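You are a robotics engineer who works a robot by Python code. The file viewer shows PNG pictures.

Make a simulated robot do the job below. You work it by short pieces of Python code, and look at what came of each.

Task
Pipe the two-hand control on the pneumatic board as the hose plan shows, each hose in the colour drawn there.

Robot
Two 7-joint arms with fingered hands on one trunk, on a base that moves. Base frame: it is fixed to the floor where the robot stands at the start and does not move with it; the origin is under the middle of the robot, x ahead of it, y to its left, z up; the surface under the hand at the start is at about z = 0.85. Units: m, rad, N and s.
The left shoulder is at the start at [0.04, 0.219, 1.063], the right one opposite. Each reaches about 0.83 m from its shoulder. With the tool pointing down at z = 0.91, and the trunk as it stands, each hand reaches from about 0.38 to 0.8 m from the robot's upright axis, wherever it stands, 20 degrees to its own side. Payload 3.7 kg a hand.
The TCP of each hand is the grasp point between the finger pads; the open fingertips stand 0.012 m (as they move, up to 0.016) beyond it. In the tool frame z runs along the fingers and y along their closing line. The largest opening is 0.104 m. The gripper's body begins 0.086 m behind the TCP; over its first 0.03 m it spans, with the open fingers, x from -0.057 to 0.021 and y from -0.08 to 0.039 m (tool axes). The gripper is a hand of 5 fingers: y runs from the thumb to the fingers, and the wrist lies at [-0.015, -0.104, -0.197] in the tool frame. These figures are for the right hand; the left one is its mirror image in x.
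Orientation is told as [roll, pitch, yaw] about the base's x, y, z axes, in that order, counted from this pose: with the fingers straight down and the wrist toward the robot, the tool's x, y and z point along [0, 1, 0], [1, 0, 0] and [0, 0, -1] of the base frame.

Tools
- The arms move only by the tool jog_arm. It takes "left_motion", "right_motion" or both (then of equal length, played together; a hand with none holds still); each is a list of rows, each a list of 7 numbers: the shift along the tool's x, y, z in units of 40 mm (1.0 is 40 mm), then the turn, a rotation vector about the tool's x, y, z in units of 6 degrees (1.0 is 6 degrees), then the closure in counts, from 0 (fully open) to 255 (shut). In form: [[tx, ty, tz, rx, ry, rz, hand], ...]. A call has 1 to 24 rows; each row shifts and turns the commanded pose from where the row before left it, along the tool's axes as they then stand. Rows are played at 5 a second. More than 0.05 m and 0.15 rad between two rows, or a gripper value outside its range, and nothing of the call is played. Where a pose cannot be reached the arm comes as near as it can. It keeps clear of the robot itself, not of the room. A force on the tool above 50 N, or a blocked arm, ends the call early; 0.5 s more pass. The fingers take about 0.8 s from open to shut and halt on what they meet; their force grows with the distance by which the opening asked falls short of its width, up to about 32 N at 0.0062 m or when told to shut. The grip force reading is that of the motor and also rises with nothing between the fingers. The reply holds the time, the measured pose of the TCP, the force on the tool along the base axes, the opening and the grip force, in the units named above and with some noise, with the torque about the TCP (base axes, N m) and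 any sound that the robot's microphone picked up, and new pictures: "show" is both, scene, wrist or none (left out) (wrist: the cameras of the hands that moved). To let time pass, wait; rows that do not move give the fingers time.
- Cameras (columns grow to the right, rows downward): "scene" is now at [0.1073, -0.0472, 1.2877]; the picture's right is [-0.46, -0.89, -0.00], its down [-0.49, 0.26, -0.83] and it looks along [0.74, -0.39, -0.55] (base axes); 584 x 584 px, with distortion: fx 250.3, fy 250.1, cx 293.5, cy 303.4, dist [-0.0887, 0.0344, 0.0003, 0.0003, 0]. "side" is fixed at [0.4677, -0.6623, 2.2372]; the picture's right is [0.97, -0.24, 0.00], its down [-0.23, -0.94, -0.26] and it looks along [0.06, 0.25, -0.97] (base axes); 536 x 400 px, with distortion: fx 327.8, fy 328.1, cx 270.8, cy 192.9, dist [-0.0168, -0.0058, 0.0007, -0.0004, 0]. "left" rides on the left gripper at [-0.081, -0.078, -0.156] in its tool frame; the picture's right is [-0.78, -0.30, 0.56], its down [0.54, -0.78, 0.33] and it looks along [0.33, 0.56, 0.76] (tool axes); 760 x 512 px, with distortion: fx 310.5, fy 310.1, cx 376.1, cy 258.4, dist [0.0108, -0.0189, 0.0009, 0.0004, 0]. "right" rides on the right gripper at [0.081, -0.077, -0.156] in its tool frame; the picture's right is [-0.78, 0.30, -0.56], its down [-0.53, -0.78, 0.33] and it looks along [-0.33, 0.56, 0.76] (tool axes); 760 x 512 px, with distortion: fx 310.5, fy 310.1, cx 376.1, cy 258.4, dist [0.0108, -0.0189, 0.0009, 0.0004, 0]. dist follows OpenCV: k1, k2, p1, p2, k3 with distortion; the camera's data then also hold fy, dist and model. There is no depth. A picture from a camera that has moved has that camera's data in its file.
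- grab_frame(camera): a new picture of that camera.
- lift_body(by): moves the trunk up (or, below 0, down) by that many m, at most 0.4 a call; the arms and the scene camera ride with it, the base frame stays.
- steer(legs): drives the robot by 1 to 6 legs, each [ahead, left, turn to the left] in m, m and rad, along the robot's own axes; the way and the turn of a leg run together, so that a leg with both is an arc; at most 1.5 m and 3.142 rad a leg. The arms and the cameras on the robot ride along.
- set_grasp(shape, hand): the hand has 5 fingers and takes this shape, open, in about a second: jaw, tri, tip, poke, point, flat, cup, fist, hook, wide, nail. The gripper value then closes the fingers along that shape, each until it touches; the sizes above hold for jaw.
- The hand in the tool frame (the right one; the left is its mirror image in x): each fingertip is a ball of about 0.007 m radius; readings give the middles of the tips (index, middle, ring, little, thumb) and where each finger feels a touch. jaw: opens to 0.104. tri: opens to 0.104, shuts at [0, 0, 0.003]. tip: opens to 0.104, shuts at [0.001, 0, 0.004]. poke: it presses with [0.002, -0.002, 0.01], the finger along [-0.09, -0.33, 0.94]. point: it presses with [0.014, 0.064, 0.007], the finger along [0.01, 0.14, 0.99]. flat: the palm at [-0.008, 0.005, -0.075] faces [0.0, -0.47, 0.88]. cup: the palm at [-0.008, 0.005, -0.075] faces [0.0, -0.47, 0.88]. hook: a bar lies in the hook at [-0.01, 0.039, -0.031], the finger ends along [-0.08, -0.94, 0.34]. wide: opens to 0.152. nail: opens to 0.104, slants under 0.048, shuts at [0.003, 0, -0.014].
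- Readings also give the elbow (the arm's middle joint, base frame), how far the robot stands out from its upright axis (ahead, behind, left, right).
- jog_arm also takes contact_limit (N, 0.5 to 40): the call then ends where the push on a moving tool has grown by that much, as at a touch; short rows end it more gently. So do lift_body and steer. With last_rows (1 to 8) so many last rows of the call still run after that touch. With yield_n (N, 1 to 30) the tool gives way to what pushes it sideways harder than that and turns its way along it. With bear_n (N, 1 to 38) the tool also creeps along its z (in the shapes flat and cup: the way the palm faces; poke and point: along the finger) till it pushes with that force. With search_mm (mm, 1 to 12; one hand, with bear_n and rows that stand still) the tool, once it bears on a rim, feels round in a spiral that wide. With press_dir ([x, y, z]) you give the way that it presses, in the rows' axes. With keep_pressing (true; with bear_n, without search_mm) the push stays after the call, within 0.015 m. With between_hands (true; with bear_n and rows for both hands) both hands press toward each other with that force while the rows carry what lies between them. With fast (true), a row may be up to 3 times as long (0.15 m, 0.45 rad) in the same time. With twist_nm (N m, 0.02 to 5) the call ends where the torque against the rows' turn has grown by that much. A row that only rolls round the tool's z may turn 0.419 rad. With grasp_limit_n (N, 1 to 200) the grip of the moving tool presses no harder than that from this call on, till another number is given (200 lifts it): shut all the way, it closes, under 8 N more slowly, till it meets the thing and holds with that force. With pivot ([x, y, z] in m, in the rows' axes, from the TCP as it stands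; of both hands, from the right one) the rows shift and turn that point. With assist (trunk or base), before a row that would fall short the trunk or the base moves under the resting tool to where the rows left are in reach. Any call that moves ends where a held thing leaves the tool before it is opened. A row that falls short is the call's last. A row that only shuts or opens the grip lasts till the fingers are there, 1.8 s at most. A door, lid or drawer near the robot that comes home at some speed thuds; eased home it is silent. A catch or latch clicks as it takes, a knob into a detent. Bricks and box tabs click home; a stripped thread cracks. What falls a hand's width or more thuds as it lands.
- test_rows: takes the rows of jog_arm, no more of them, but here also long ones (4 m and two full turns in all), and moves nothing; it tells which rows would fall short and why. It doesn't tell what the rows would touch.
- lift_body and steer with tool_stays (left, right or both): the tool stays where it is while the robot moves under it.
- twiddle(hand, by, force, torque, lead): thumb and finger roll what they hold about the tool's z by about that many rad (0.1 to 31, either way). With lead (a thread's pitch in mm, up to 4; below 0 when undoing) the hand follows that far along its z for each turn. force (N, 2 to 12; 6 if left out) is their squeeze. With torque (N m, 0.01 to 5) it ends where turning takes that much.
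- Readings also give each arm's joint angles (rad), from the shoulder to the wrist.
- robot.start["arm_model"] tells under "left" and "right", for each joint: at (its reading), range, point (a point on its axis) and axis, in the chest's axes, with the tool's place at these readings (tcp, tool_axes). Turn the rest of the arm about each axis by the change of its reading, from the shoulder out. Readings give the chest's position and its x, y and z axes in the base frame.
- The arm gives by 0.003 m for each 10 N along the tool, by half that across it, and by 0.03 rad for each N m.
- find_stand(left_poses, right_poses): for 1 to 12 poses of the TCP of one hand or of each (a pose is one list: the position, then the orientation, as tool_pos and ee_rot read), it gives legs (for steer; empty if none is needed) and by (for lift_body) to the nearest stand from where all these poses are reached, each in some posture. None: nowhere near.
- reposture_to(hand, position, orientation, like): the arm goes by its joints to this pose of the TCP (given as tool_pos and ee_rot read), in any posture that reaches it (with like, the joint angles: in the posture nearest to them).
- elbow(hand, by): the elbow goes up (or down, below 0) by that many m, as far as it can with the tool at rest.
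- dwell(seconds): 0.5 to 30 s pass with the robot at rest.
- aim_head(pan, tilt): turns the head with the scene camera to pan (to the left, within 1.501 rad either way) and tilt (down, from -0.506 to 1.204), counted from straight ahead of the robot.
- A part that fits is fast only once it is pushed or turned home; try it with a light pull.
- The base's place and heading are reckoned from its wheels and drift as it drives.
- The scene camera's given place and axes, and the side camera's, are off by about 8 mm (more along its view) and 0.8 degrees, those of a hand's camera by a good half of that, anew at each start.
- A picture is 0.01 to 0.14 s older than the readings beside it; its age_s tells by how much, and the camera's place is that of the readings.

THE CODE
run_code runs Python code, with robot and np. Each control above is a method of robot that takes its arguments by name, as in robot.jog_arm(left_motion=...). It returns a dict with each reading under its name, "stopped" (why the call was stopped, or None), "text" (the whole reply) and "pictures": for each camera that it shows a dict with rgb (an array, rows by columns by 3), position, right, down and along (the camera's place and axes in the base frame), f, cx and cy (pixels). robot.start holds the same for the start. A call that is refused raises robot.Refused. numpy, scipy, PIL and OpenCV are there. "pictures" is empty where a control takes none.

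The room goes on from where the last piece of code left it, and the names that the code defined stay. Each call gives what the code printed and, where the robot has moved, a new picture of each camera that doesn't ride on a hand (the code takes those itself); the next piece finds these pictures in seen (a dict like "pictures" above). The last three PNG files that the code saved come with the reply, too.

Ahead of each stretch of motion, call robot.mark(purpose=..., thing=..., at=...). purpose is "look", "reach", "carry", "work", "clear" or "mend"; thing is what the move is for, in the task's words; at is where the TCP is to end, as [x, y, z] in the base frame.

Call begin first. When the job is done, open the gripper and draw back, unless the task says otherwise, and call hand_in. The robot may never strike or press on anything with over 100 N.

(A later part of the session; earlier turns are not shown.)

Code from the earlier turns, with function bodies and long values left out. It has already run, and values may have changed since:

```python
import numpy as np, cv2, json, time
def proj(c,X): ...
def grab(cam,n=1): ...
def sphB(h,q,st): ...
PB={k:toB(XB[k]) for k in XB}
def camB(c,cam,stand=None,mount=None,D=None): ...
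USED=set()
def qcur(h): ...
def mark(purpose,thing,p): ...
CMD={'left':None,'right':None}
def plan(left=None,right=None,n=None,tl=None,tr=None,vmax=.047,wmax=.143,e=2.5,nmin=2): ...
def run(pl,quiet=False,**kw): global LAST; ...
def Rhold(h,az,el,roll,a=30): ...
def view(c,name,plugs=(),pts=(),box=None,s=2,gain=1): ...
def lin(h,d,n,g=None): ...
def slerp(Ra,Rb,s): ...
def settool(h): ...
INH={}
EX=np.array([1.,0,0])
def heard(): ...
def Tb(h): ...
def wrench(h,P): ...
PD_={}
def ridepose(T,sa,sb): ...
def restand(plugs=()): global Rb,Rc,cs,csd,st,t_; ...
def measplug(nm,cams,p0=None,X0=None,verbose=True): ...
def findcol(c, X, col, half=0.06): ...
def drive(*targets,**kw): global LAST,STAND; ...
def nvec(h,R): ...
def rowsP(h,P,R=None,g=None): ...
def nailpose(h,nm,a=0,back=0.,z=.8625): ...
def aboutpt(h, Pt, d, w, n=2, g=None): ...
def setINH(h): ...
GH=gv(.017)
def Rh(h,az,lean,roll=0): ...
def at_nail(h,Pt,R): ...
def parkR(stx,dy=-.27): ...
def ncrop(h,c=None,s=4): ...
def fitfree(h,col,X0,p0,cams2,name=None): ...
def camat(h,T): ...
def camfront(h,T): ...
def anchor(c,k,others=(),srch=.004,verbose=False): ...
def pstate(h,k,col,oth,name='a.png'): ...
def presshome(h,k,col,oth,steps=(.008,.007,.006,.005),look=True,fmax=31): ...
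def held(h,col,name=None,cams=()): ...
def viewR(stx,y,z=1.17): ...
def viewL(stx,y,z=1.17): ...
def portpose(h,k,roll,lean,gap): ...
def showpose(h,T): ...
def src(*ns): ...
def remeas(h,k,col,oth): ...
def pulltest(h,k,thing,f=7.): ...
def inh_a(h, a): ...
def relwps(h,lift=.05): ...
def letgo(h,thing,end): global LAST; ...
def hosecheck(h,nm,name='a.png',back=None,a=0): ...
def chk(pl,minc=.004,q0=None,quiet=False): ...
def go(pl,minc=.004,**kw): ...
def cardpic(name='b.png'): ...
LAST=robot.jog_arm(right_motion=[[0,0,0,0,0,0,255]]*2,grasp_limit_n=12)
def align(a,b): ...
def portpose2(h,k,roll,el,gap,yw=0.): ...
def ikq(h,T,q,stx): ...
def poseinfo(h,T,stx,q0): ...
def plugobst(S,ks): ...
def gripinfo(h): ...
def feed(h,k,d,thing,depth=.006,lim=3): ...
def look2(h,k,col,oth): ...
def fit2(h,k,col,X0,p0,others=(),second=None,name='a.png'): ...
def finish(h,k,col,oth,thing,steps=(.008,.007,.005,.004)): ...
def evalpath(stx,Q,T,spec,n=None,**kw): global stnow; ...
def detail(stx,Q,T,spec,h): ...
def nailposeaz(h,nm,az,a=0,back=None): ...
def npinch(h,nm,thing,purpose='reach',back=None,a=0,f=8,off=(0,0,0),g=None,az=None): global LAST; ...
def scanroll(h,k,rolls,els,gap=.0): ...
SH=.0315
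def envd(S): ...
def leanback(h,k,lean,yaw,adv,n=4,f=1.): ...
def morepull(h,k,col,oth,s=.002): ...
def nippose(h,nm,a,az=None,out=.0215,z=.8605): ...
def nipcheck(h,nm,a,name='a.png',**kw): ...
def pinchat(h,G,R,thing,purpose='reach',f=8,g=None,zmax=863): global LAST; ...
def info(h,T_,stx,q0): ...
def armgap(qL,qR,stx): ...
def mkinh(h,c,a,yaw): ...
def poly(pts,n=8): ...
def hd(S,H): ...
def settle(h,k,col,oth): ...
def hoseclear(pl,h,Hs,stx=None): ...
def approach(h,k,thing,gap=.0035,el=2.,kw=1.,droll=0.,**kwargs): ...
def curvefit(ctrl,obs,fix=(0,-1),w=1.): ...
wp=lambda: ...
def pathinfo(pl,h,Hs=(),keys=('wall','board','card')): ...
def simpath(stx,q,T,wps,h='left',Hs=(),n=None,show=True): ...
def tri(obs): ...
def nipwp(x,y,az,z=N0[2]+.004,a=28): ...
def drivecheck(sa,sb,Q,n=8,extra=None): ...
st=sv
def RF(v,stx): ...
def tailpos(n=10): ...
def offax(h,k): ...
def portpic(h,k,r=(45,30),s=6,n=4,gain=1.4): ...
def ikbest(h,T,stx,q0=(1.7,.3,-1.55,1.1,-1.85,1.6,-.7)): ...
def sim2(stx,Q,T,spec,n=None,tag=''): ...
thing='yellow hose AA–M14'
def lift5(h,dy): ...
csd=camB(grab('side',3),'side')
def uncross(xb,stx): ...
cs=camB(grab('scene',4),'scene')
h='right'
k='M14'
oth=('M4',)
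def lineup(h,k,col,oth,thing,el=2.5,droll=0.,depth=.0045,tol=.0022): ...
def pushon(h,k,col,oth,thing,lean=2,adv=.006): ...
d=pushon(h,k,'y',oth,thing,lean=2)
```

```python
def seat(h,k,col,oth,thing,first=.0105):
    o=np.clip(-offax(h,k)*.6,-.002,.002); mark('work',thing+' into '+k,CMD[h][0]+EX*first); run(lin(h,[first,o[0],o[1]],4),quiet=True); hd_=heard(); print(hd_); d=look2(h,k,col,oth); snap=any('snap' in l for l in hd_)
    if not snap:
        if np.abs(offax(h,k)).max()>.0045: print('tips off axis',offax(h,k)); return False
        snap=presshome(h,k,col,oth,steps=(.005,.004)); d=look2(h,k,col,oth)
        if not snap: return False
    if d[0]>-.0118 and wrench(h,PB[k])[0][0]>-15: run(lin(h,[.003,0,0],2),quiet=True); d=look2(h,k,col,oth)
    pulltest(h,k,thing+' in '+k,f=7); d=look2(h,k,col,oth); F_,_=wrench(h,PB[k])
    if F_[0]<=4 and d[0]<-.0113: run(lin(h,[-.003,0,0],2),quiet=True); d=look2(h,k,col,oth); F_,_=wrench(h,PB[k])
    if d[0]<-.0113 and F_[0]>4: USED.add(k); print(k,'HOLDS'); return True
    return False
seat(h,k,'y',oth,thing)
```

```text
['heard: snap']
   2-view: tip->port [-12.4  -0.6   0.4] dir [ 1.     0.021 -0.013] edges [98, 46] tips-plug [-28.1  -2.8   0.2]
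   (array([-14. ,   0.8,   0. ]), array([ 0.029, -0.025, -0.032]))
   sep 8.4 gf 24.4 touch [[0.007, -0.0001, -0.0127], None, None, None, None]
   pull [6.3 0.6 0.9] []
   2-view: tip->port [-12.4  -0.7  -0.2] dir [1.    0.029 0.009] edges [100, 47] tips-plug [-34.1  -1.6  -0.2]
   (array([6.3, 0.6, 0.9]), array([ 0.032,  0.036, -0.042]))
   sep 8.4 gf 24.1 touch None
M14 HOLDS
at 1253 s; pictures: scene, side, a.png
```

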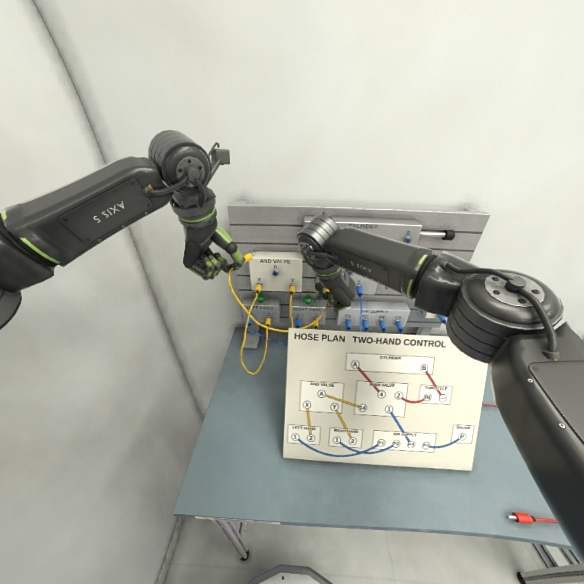

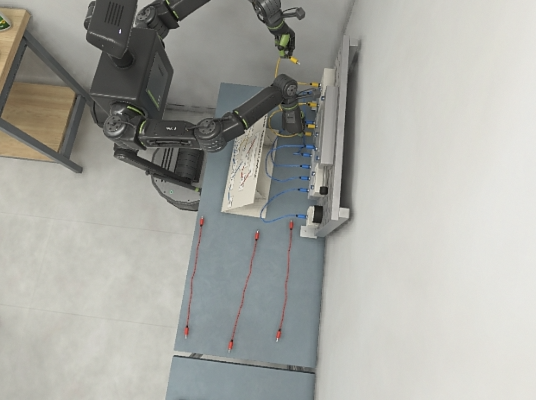

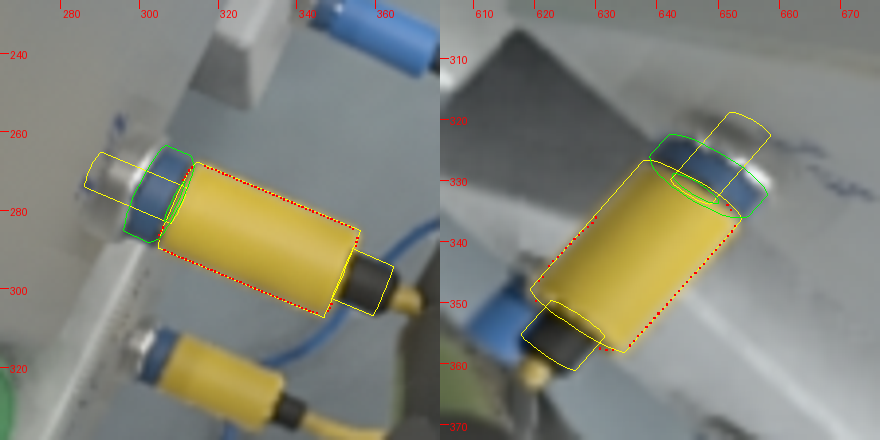

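```python
COLOF={'L2':'y','AX':'y','AY':'y','R2':'y','M14':'y','AA':'y','M2':'r','M4':'r','TI':'r','TO':'r','CA':'r','CB':'r'}
def overlap(c,k,col):
    A=np.array([PB[k]-EX*s for s in np.linspace(.007,.044,8)]); ua=proj(c,A); ra=310*.0068/np.linalg.norm(PB[k]-c['position']); out={}
    for k2 in USED:
        if COLOF.get(k2,'b')!=col or k2==k: continue
        B_=np.array([PB[k2]-EX*s for s in np.linspace(0,.026,6)]); ub=proj(c,B_); rb=310*.0068/np.linalg.norm(PB[k2]-c['position'])
        out[k2]=round(float(np.linalg.norm(ua[:,None]-ub[None],axis=2).min()-ra-rb),1)
    return {a:b for a,b in out.items() if b<25}
k='AA'; h='left'; held('left','y')
for ro in (22,28,34,40):
    Tp=portpose2(h,k,ro,3,.004); q,e=ikbest(h,Tp,st); print(ro,overlap(camat(h,Tp),k,'y'),q.round(2),'wall %.3f'%envd(sphB(h,q,st))['wall'])
qL=ikbest(h,portpose2(h,k,34,3,.004),st)[0]
for y,z,az,ro in [(-.07,1.24,30,25),(-.02,1.30,30,25),(.02,1.30,20,30),(-.06,1.20,10,55),(-.04,1.20,0,70),(-.08,1.20,0,70),(-.08,1.19,10,80)]:
    Tv=(np.array([-.11,y,z]),Rhold('right',az,0,ro,22)); c=camat('right',Tv); q,e=ikbest('right',Tv,st); d_=envd(sphB('right',q,st))
    print((y,z,az,ro),proj(c,PB[k]-EX*.02)[0].round(),c['position'].round(2),overlap(c,k,'y'),'e %.3f card %.3f gap %.3f'%(e,d_['card'],armgap(qL,q,st)))
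```

```text
plug in tool [-32.6  -8.4   2.1] a 22.8 yaw -9.1 boot end - pads [-9.7 -2.5  3.5] [96]
22 {'L2': 2.3} [ 1.75  0.16 -1.57  1.03 -1.86  1.77 -0.4 ] wall 0.139
28 {'L2': 18.0} [ 1.74  0.22 -1.52  1.08 -1.82  1.72 -0.39] wall 0.139
34 {} [ 1.71  0.27 -1.48  1.12 -1.79  1.67 -0.38] wall 0.138
40 {} [ 1.69  0.33 -1.43  1.15 -1.75  1.61 -0.38] wall 0.138
(-0.07, 1.24, 30, 25) [ 63. 415.] [-0.09 -0.06  1.43] {'AX': 1.9} e 0.000 card 0.133 gap 0.180
(-0.02, 1.3, 30, 25) [155. 363.] [-0.09 -0.01  1.49] {'AX': 11.5} e 0.000 card 0.190 gap 0.127
(0.02, 1.3, 20, 30) [204. 354.] [-0.09  0.01  1.49] {'AX': 11.4} e 0.000 card 0.184 gap 0.089
(-0.06, 1.2, 10, 55) [188. 408.] [-0.08 -0.15  1.36] {'AX': -1.4} e 0.000 card 0.071 gap 0.195
(-0.04, 1.2, 0, 70) [255. 369.] [-0.09 -0.18  1.33] {'AX': 1.7} e 0.000 card 0.061 gap 0.180
(-0.08, 1.2, 0, 70) [252. 386.] [-0.09 -0.22  1.33] {'AX': 3.9} e 0.000 card 0.061 gap 0.215
(-0.08, 1.19, 10, 80) [234. 338.] [-0.07 -0.23  1.3 ] {'AX': 6.8} e 0.000 card 0.050 gap 0.221
at 1253 s; pictures: none, as the robot has not moved
```

```python
VR=(np.array([-.11,-.035,1.285]),Rhold('right',30,0,25,22)); letgo('right',thing,VR[0]); p,R=CMD['right']; n_=nvec('right',R)
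Tp=portpose2('left',k,32,3,.024); showpose('left',Tp); pL=CMD['left']
pl=plan(right=[(p+n_*.012,R,GH),(p+n_*.05-EX*.012,R,GH),VR+(GH,)],left=[(pL[0]+[.002,0,0],pL[1],255),(Tp[0]+[-.025,.02,.045],slerp(pL[1],Tp[1],.6),255),Tp+(255,)],n=15,tl=[.3,.7,1]); mark('carry',thing,Tp[0]); go(pl,quiet=True)
oth=('CA',); d=settle(h,k,'y',oth); gripinfo(h); print(INH[h])
```

```text
camera [-0.064  0.211  1.308] at engagement x -0.035 plug dir [ 0.999 -0.     0.052]
rows 15
left card 0.065 gus 0.192 board 0.053 table 0.253 wall 0.076 other 0.087 chest 0.133 -err -0.000 lim 0.278
right card 0.060 gus 0.143 board 0.011 table 0.224 wall 0.119 other 0.087 chest 0.103 -err -0.000 lim 0.284
   2-view: tip->port [24.4  0.  -2.7] dir [0.994 0.02  0.104] edges [104, 50] tips-plug [-31.   -0.2  -4.1]
   sep 12.6 gf 3.6 touch None
(array([-0.033, -0.009,  0.   ]), array([-0.927, -0.169,  0.334]))
at 1258 s; pictures: scene, side, a.png
```

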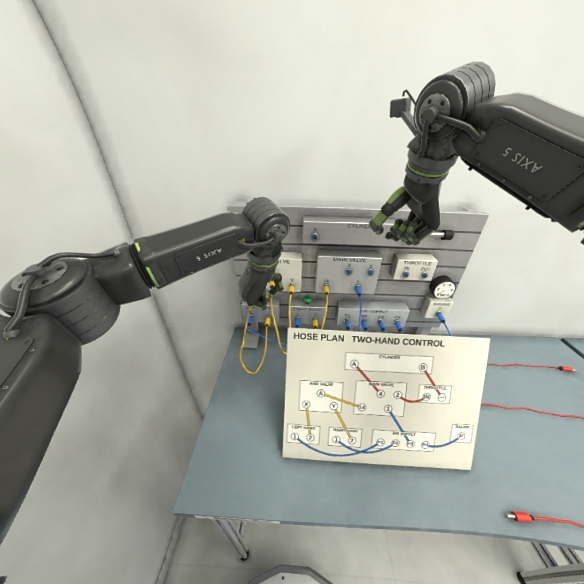

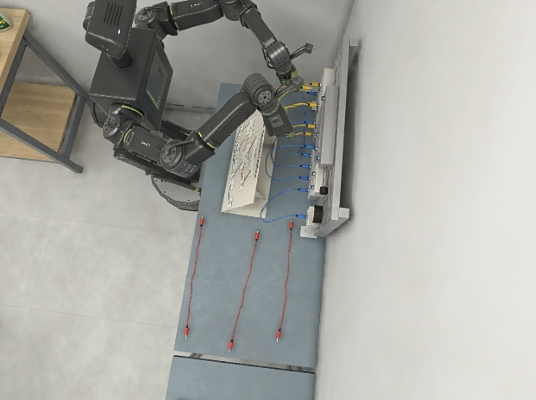

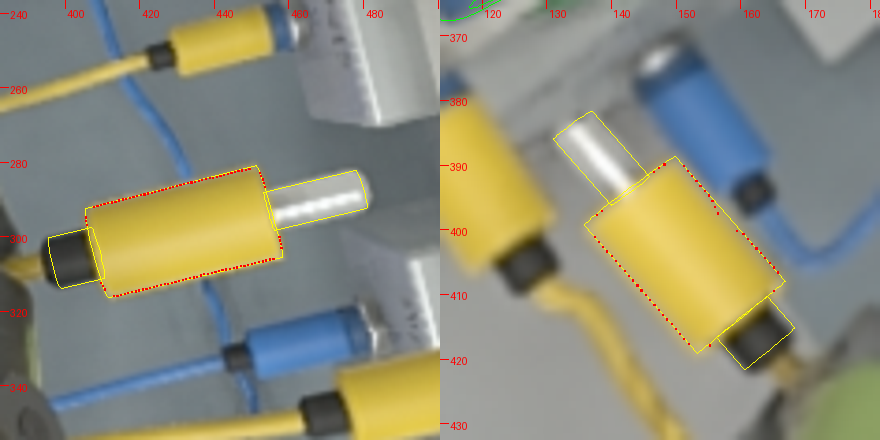

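```python
d=lineup(h,k,'y',oth,thing,el=2,tol=.003)
```

```text
camera [-0.032  0.211  1.307] at engagement x -0.023 plug dir [0.999 0.    0.035]
rows 4
left card 0.069 gus 0.194 board 0.039 table 0.254 wall 0.125 other 0.134 chest 0.125 -err -0.000 lim 0.311
   2-view: tip->port [5.4 1.3 1.7] dir [ 1.    -0.005  0.016] edges [104, 56] tips-plug [-31.4   1.8  -1.2]
(array([-0.1,  0.4,  0.5]), array([-0.02 ,  0.013, -0.067]))
STOPPED stopped in row 8 (left hand): the force on the tool changed by as much as was asked; the commanded pose now lies on the row's line, as far along as the tool got
  ! left joints allow a turn about the tool's z of: [4.014, -0.698]
  ! stopped in row 8 (left hand): the force on the tool changed by as much as was asked; the commanded pose now lies on the row's line, as far along as the tool got
l p [ -58.1  181.  1123.7] F [-2.4 -0.5  0.2] T [-0.04 -0.02  0.  ] w 0.0000 gf 6 q [ 1.77  0.22 -1.55  1.   -1.7   1.69 -0.47] sw 92 dev [-5.7 -2.8 -0.4] 0.3deg
stopped in row 8 (left hand): the force on the tool changed by as much as was asked; the commanded pose now lies on the row's line, as far along as the tool got
   2-view: tip->port [ 1.2 -1.4 -2.7] dir [0.998 0.028 0.053] edges [101, 36] tips-plug [-30.1   0.8  -0.7]
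   (array([-2.4, -0.5,  0.2]), array([-0.043,  0.025,  0.018]))
   sep 11.1 gf 6.4 touch None
[-0.028  0.211  1.311]
at 1262 s; pictures: scene, side, a.png
```

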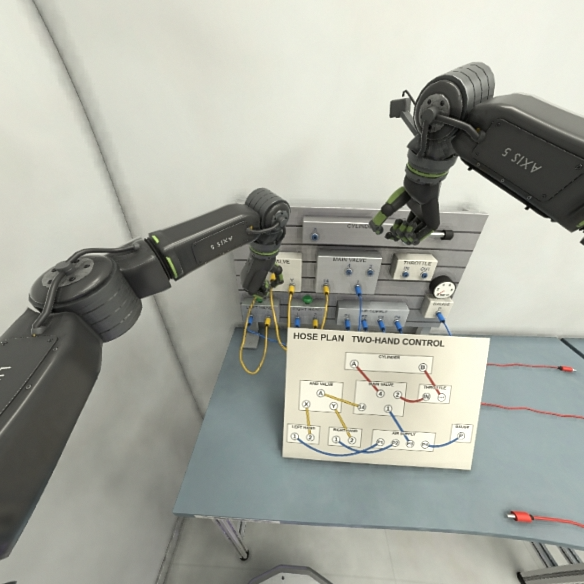

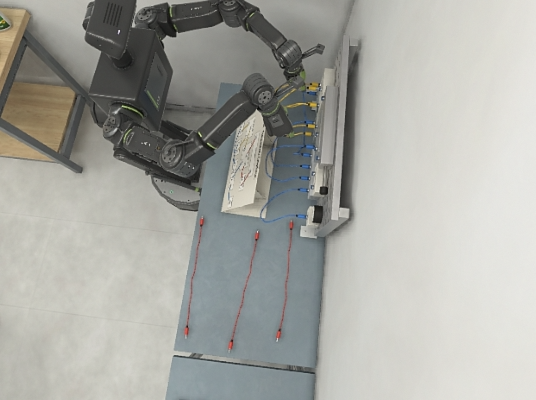

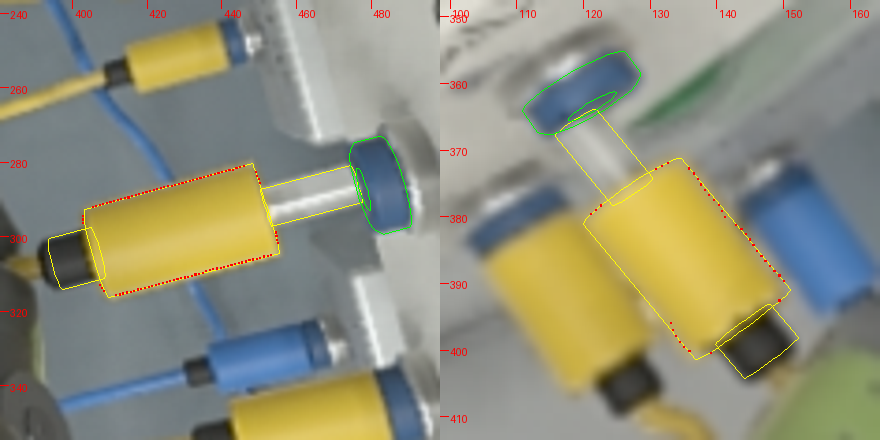

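```python
mark('mend',thing+' off the rim',CMD[h][0]-EX*.004); run(lin(h,[-.004,-.0007,-.001],2),quiet=True); d=settle(h,k,'y',oth); print(wrench(h,PB[k])); gripinfo(h); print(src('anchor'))
```

```text
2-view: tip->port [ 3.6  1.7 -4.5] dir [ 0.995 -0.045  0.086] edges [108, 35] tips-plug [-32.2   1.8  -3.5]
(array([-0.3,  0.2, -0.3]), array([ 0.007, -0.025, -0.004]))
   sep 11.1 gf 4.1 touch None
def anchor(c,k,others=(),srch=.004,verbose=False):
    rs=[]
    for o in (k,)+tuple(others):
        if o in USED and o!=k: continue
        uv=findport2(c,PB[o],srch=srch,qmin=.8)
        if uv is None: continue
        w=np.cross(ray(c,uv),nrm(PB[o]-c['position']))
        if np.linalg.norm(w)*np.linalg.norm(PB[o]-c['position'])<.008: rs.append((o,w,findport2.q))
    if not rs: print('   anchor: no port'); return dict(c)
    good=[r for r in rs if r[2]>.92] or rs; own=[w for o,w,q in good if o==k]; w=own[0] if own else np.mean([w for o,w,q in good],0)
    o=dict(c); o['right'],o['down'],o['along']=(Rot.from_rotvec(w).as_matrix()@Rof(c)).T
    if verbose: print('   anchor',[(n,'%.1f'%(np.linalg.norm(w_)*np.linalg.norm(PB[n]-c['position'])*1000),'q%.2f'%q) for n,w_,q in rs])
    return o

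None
at 1263 s; pictures: scene, side, a.png
```

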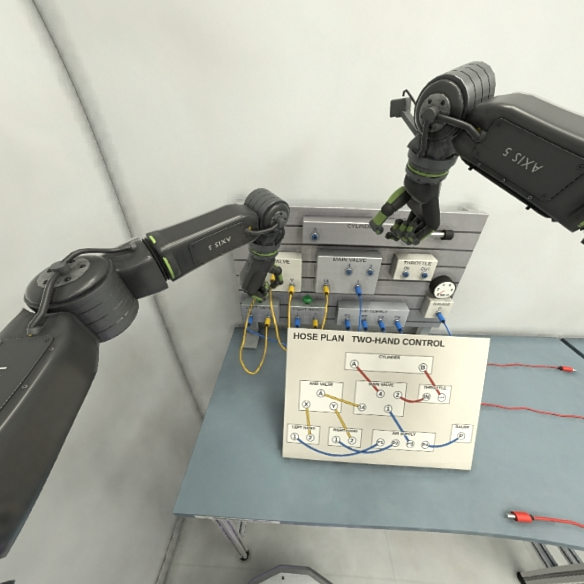

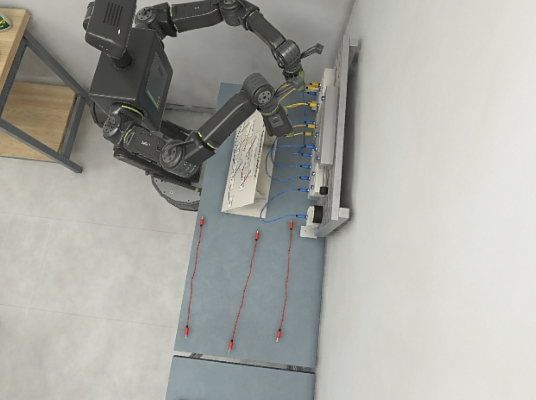

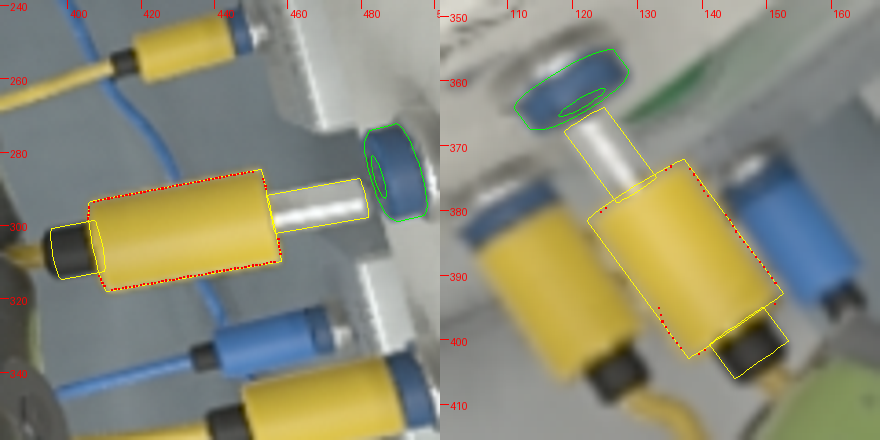

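```python
approach(h,k,thing,el=2,gap=.0038); d=settle(h,k,'y',oth); print(wrench(h,PB[k])); gripinfo(h)
```

```text
camera [-0.025  0.212  1.306] at engagement x -0.016 plug dir [0.999 0.    0.035]
rows 2
left card 0.080 gus 0.201 board 0.039 table 0.255 wall 0.117 other 0.127 chest 0.118 -err -0.000 lim 0.270
   2-view: tip->port [3.8 0.6 1.6] dir [ 1.    -0.015  0.   ] edges [104, 54] tips-plug [-33.5   1.    0.3]
(array([-0.2,  0.6, -0.6]), array([ 0.035, -0.046, -0.016]))
   sep 11.1 gf 3.8 touch None
at 1264 s; pictures: scene, side, a.png
```

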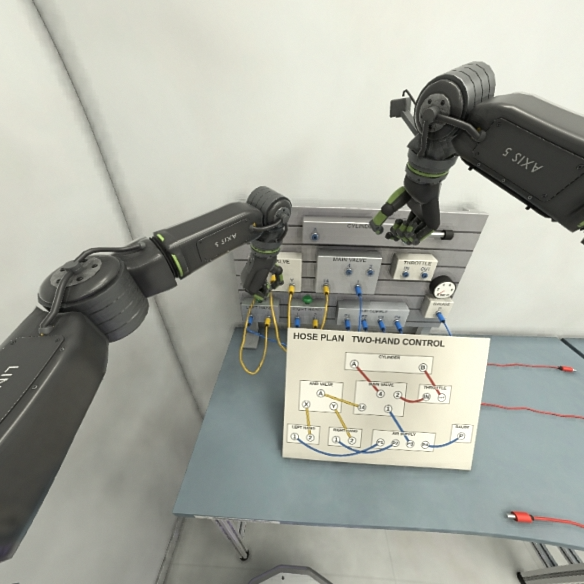

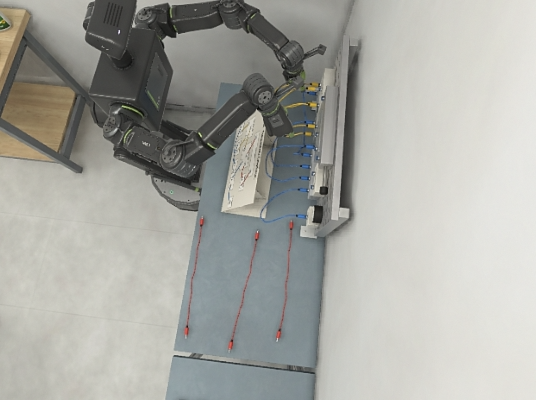

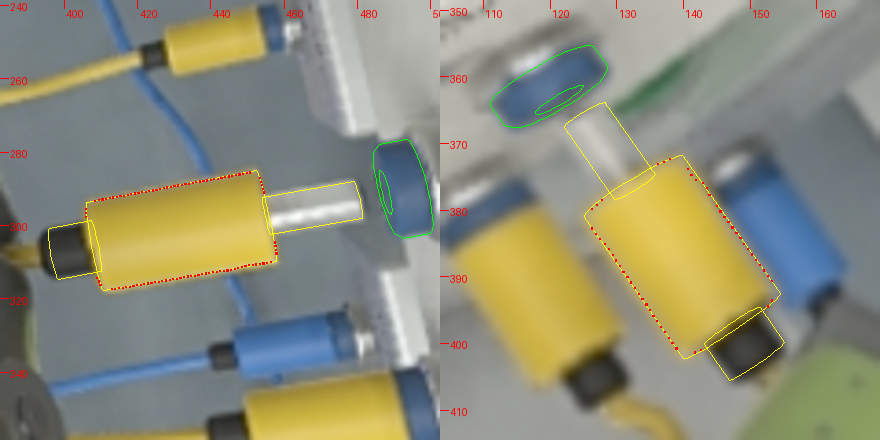

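```python
feed(h,k,d*np.array([1,.5,.5]),thing,depth=.0045); print(LAST['stopped'])
if CMD[h] is None: settool(h)
d=look2(h,k,'y',oth); print(camfront(h,CMD[h]))
```

```text
STOPPED stopped in row 7 (left hand): the force on the tool changed by as much as was asked; the commanded pose now lies on the row's line, as far along as the tool got
  ! left joints allow a turn about the tool's z of: [4.014, -0.524]
  ! stopped in row 7 (left hand): the force on the tool changed by as much as was asked; the commanded pose now lies on the row's line, as far along as the tool got
l p [ -56.3  181.3 1124.1] F [ 0.   0.4 -0.3] T [ 0.03  0.   -0.03] w 0.0000 gf 5 q [ 1.77  0.17 -1.54  0.89 -1.67  1.73 -0.49] sw 91 dev [-1.7 -0.8 -1.3] 0.1deg
stopped in row 7 (left hand): the force on the tool changed by as much as was asked; the commanded pose now lies on the row's line, as far along as the tool got
   2-view: tip->port [-1.3  0.1  1.3] dir [1.    0.006 0.003] edges [105, 54] tips-plug [-34.4  -0.5  -1. ]
   (array([ 0. ,  0.4, -0.3]), array([ 0.038, -0.015, -0.055]))
   sep 11.9 gf 5.1 touch None
[-0.021  0.21   1.306]
at 1266 s; pictures: scene, side, a.png
```

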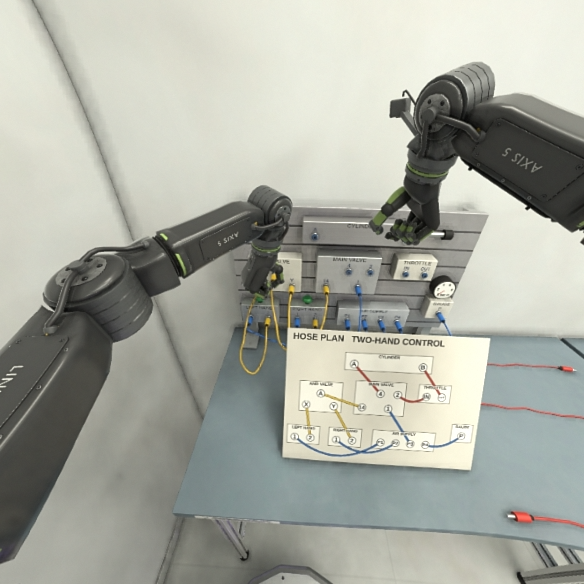

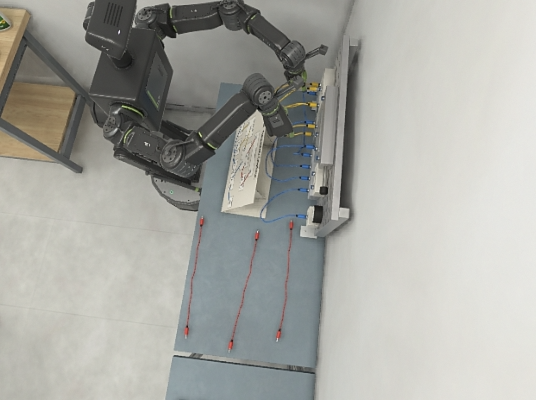

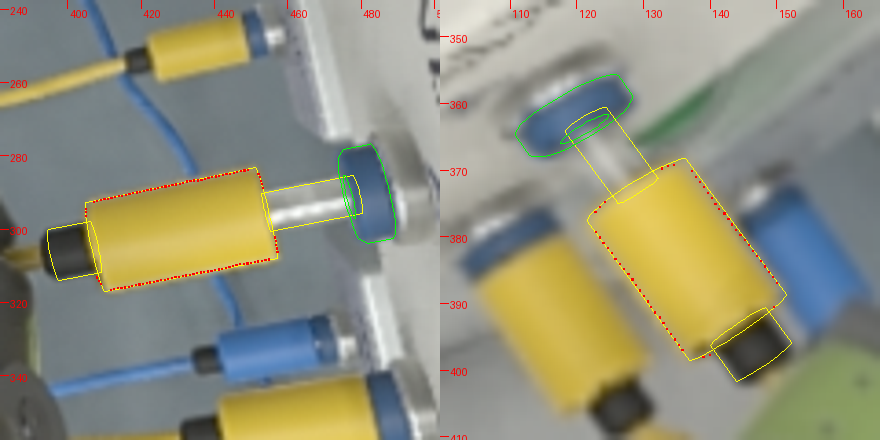

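```python
mark('work',thing+' into AA',CMD[h][0]+EX*.007); run(lin(h,[.007,.0003,.0008],4),quiet=True); d=look2(h,k,'y',oth); print(offax(h,k)*1000)
```

```text
2-view: tip->port [-6.1 -0.1  0.9] dir [1.    0.02  0.007] edges [106, 54] tips-plug [-32.6   1.   -1. ]
   (array([-2.4,  0.8, -0.1]), array([ 0.002,  0.021, -0.075]))
   sep 11.9 gf 8.0 touch None
[ 0.543 -2.008]
at 1267 s; pictures: scene, side, a.png
```

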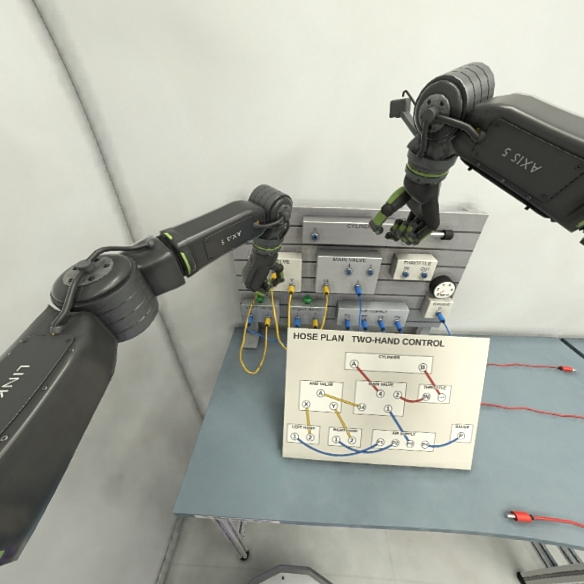

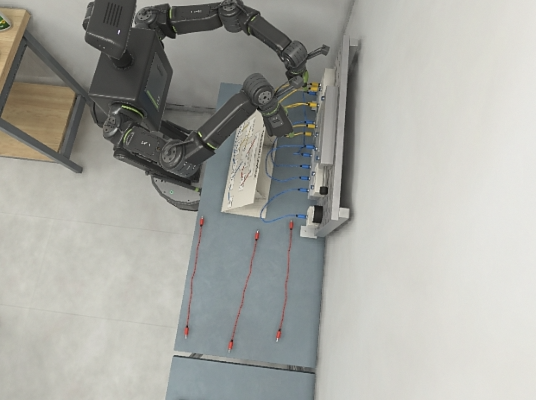

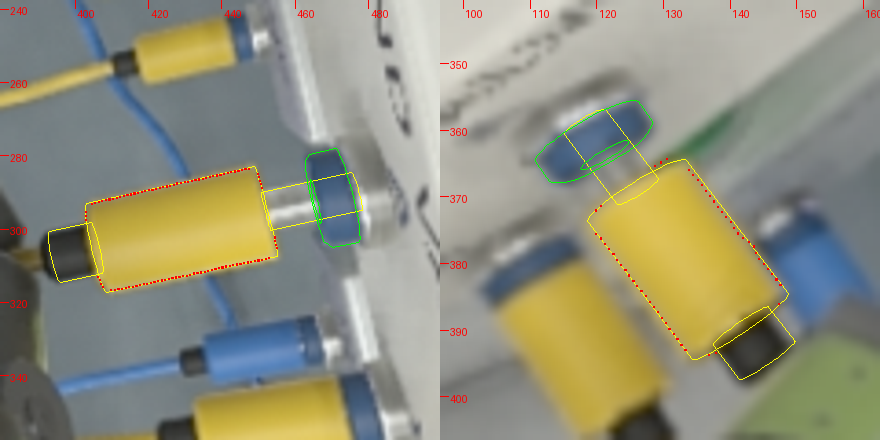

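```python
run(lin(h,[.004,0,.001],2),quiet=True); p,R=CMD[h]; run(rowsP(h,[p+EX*.0005,p+EX*.001]),quiet=True,grasp_limit_n=24); print(heard()); d=look2(h,k,'y',oth); print(offax(h,k)*1000)
```

```text
[]
   2-view: tip->port [-7.3 -0.4 -0.6] dir [ 0.998 -0.021  0.064] edges [103, 53] tips-plug [-28.6  -0.9   1.2]
   (array([-7. , -0.4,  0.4]), array([-0.009,  0.002,  0.011]))
   sep 8.9 gf 23.8 touch None
[0.05  0.055]
at 1269 s; pictures: scene, side, a.png
```

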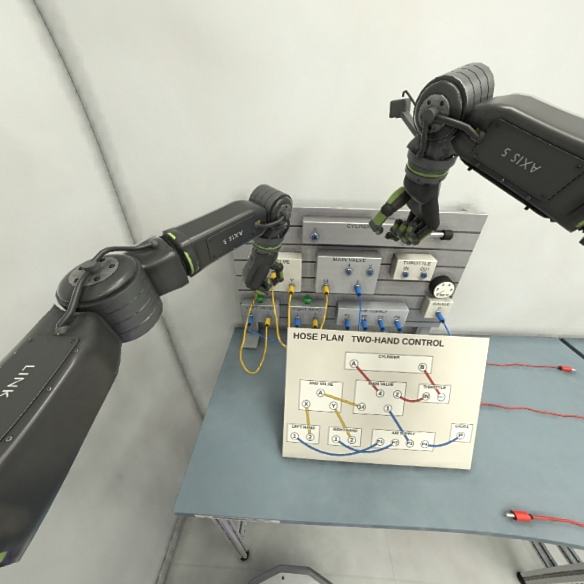

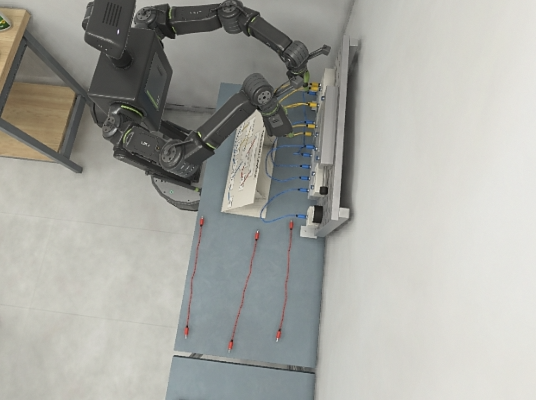

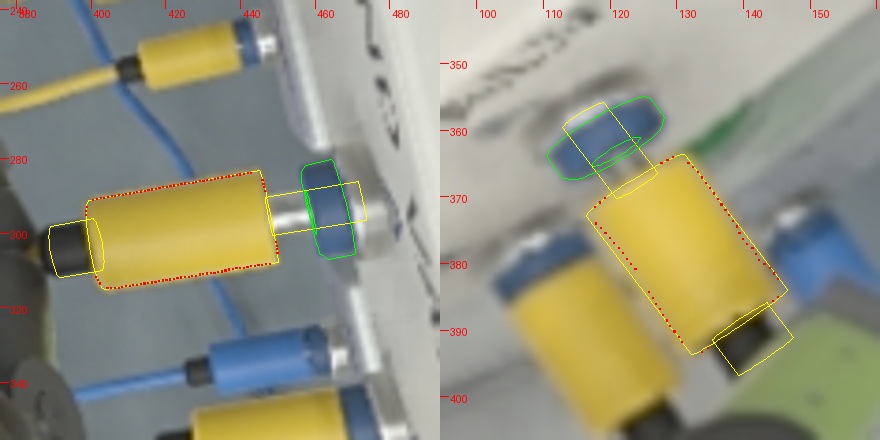

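```python
seat(h,k,'y',oth,thing,first=.009)
```

```text
['heard: snap']
   2-view: tip->port [-12.5  -0.3  -0.4] dir [ 0.998 -0.008  0.062] edges [106, 54] tips-plug [-28.9  -0.2   1.7]
   (array([-13.6,  -1.2,  -0.8]), array([-0.01 , -0.07 ,  0.029]))
   sep 7.8 gf 24.5 touch None
   pull [ 6.7 -0.5  1.3] []
   2-view: tip->port [-12.5  -0.2  -1.4] dir [ 0.995 -0.014  0.098] edges [107, 54] tips-plug [-33.8   1.2  -0.9]
   (array([ 6.7, -0.5,  1.3]), array([ 0.027,  0.101, -0.016]))
   sep 7.2 gf 23.6 touch None
AA HOLDS
at 1271 s; pictures: scene, side, a.png
```

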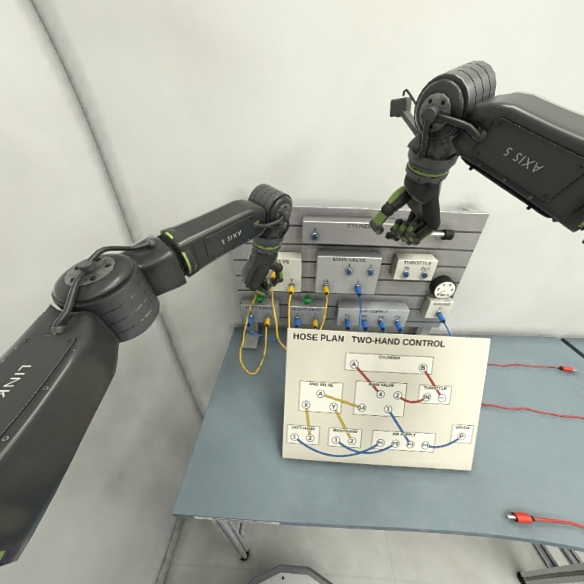

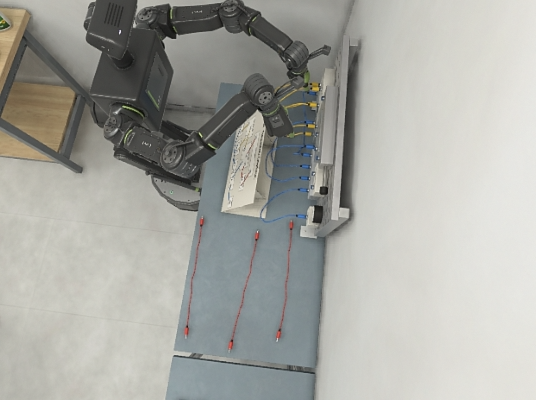

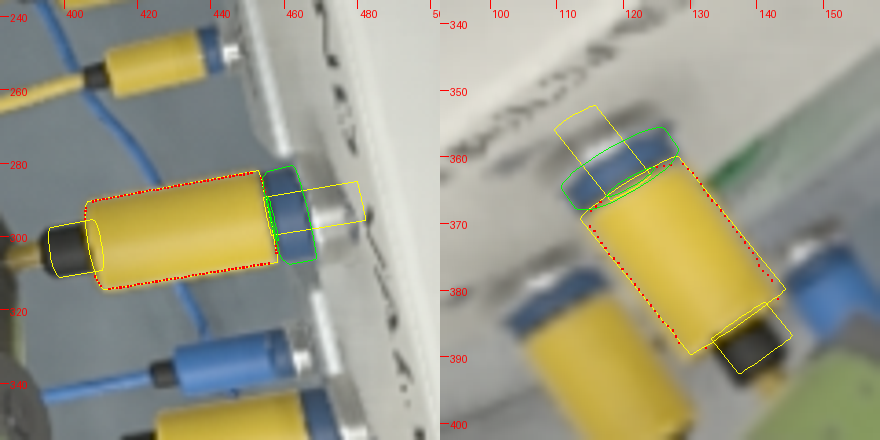

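```python
Q={'left':qcur('left'),'right':qcur('right')}; T=dict(CMD); p,R=CMD['left']; n_=nvec('left',R); WL=(np.array([-.125,.235,1.255]),Rhold('left',-25,0,32,22))
Q1,T1=sim2(st,Q,T,{'left':[(p+n_*.012,R,GH),(p+n_*.05-EX*.012,R,GH),WL+(GH,)]},tag='release')
SR=(-.81,-.42,0,st[3]); print(drivecheck(st,SR,Q1)); T2={h_:ridepose(T1[h_],st,SR) for h_ in T1}; print(T2['left'][0],T2['right'][0])
Ga,Ra=nailpose('right','r2a',a=12,back=SH); L1_=(np.array([-.365,-.13,1.06]),Rh('left',-62,14),GH)
Q3,T3=sim2(SR,Q1,T2,{'right':[(Ga+[0,-.05,.15],slerp(T2['right'][1],Ra,.85),GH),(Ga,Ra,GH)],'left':[(np.array([-.30,-.19,1.19]),slerp(T2['left'][1],L1_[1],.4),GH),L1_]},tag='R pick')
HR=(np.array([-.27,-.325,1.14]),Rhold('right',55,3,22,14))
Q4,T4=sim2(SR,Q3,T3,{'right':[(Ga+[0,0,.06],Ra,255),(np.array([-.23,-.37,1.04]),slerp(Ra,HR[1],.5),255),HR+(255,)]},tag='R up')
Gb=np.array([-.25,-.525,.848]); Rb2=Rh('left',-85,12)
Q5,T5=sim2(SR,Q4,T4,{'left':[(np.array([-.375,-.32,.975]),Rh('left',-80,12),GH),(np.array([-.335,-.47,.93]),Rb2,GH),(Gb,Rb2,GH)],'right':[(HR[0]+[.005,-.015,-.03],HR[1],255)]},tag='L pick')
```

```text
release rows 9
    l card 0.095 gus 0.215 board 0.012 table 0.265 wall 0.094 other 0.130 chest 0.113 -err -0.000 lim 0.180 [ 1.94  0.53 -1.39  1.3  -1.58  1.76 -1.  ]
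{'l.card': 0.126, 'l.gus': 0.267, 'l.board': 0.138, 'l.table': 0.367, 'l.wall': 0.094, 'r.card': 0.166, 'r.gus': 0.304, 'r.board': 0.098, 'r.table': 0.373, 'r.wall': 0.19}
[-0.241 -0.284  1.255] [-0.223 -0.554  1.285]
R pick rows 14
    l card 0.105 gus 0.119 board 0.231 table 0.198 wall 0.313 other 0.204 chest 0.157 -err -0.000 lim 0.242 [ 1.65  1.32 -1.59  2.27 -2.15  1.33 -1.55]
    r card 0.037 gus 0.102 board 0.171 table -0.014 wall 0.254 other 0.204 chest 0.105 -err -0.000 lim 0.303 [ 1.34  0.09 -1.87  1.   -2.26  0.76 -1.66]
R up rows 10
    r card 0.039 gus 0.107 board 0.156 table -0.004 wall 0.255 other 0.132 chest 0.098 -err -0.000 lim 0.442 [ 1.81  0.04 -1.52  1.2  -1.69  1.52 -1.24]
L pick rows 14
    l card 0.067 gus 0.058 board 0.267 table -0.014 wall 0.323 other 0.069 chest 0.090 -err -0.000 lim 0.188 [ 1.25 -0.01 -1.76  1.16 -2.49  1.02 -1.46]
    r card 0.071 gus 0.166 board 0.231 table 0.244 wall 0.332 other 0.069 chest 0.099 -err -0.000 lim 0.443 [ 1.76  0.09 -1.55  1.26 -1.72  1.48 -1.22]
at 1271 s; pictures: none, as the robot has not moved
```

```python
letgo('left',thing,WL[0]); p,R=CMD['left']; go(plan(left=[(p+n_*.012,R,GH),(p+n_*.05-EX*.012,R,GH),WL+(GH,)],n=9),quiet=True)
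thing='red hose M2–TI'; mark('reach',thing,Ga); drive(SR[:3]); restand(); settool('left'); settool('right')
for nm in ['r2a','r2b']: measplug(nm,[cs,csd])
h='right'; Ga,Ra=nailpose(h,'r2a',a=12,back=SH); mark('reach',thing,Ga+[0,0,.022])
go(plan(right=[(Ga+[0,-.05,.15],slerp(CMD[h][1],Ra,.85),GH),(Ga+[0,0,.022],Ra,GH)],left=[(np.array([-.30,-.19,1.19]),slerp(CMD['left'][1],L1_[1],.4),GH),L1_],n=16),quiet=True); hosecheck(h,'r2a',a=12)
```

```text
rows 9
left card 0.098 gus 0.216 board 0.009 table 0.265 wall 0.093 other 0.131 chest 0.112 -err -0.000 lim 0.181
stand [-0.817 -0.428 -0.015  1.229] None []
  stand fit n 16 shift [-4.1 -3.9  1.7] rms 0.29
  st [-0.82  -0.433 -0.013  1.229]
r2a [-178.5 -362.5  857. ] az 85.5 moved 0.3
r2b [-226.2 -796.6  857. ] az -96.5 moved 0.4
rows 16
left card 0.105 gus 0.119 board 0.235 table 0.198 wall 0.317 other 0.202 chest 0.156 -err -0.000 lim 0.248
right card 0.040 gus 0.113 board 0.168 table 0.008 wall 0.254 other 0.202 chest 0.098 -err -0.000 lim 0.300
r2a [-179.3 -362.   856.9] az 87.8 moved 1.0
  to go [  2.1   1.4 -23. ] turn 2.5
at 1282 s; pictures: scene, side, a.png
```

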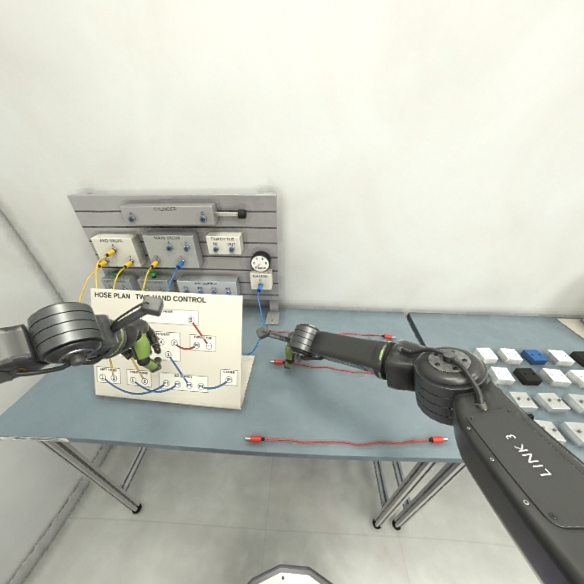

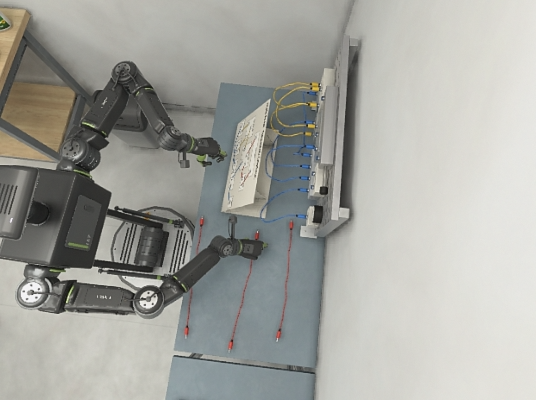

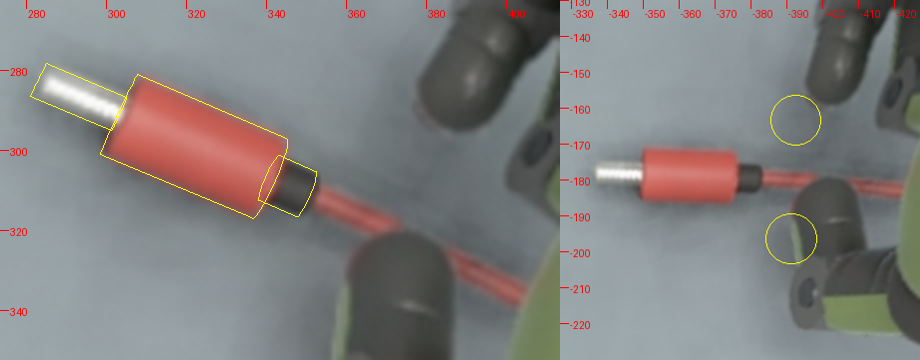

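```python
npinch(h,'r2a',thing,a=12,back=.032); gripinfo(h); lift5(h,.003); held(h,'r','a.png'); gripinfo(h)
```

```text
down: [859.3 858.9] [-0.  -0.4  1.8] stopped  shut: [858.5 858.9] [-0.1  0.1  2.5] gf 8.0
   sep 13.8 gf 8.0 touch [[-0.0001, 0.0069, -0.0099], None, None, None, [-0.0014, -0.0086, -0.0087]]
  plug in tool [29.  -1.1 -2.1] a 14.3 yaw -3.5 boot end - pads [6.8 0.6 3.1] [100]
   sep 14.1 gf 3.5 touch None
at 1288 s; pictures: scene, side, a.png
```

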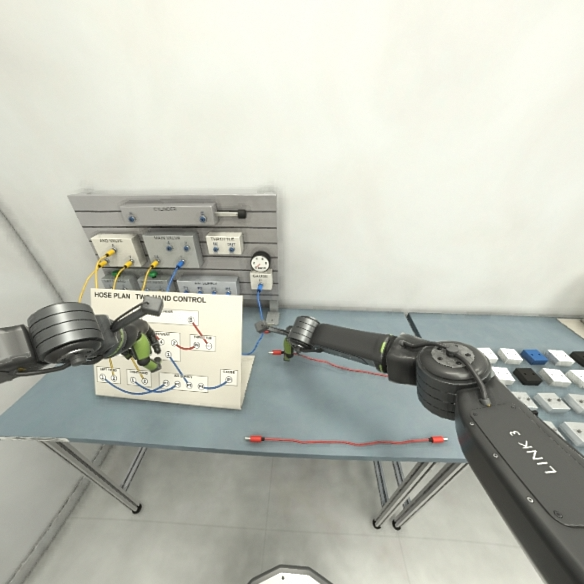

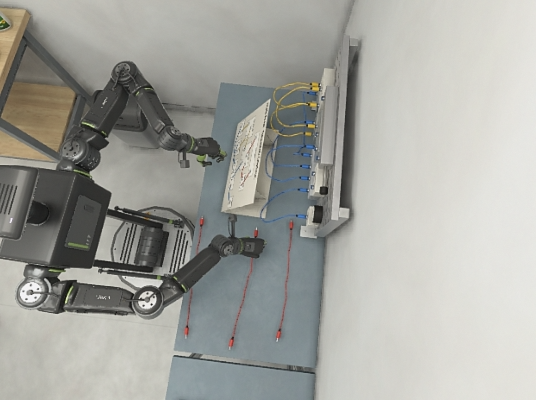

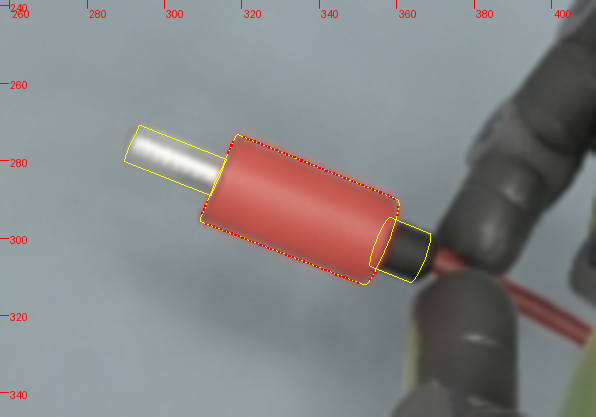

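```python
HR=(np.array([-.275,-.325,1.14]),Rhold('right',55,3,22,14)); mark('carry',thing,HR[0]); go(plan(right=[(np.array([-.25,-.38,1.0]),slerp(CMD[h][1],HR[1],.4),255),HR+(255,)],n=12),quiet=True); gripinfo('right')
cs=camB(grab('scene',4),'scene'); r_=findcol(cs,np.array([-.26,-.56,.857]),'r',half=.08); print(r_); PB['r2b']=r_[0]; PD_['r2b']=r_[1]*np.sign(-r_[1][1]); X,p_=measplug('r2b',[cs]); u=proj(cs,X)[0].round(); view(cs,'a.png',box=(u[0]-110,u[1]-130,u[0]+60,u[1]+40),s=5,plugs=[(X,p_)])
```

```text
rows 12
right card 0.048 gus 0.130 board 0.159 table 0.035 wall 0.257 other 0.128 chest 0.091 -err -0.000 lim 0.375
   sep 13.1 gf 3.5 touch None
(array([-0.264, -0.574,  0.857]), array([-0.155,  0.988,  0.   ]))
r2b [-263.5 -575.3  857. ] az -82.3 moved 1.2
at 1293 s; pictures: scene, side, a.png
```

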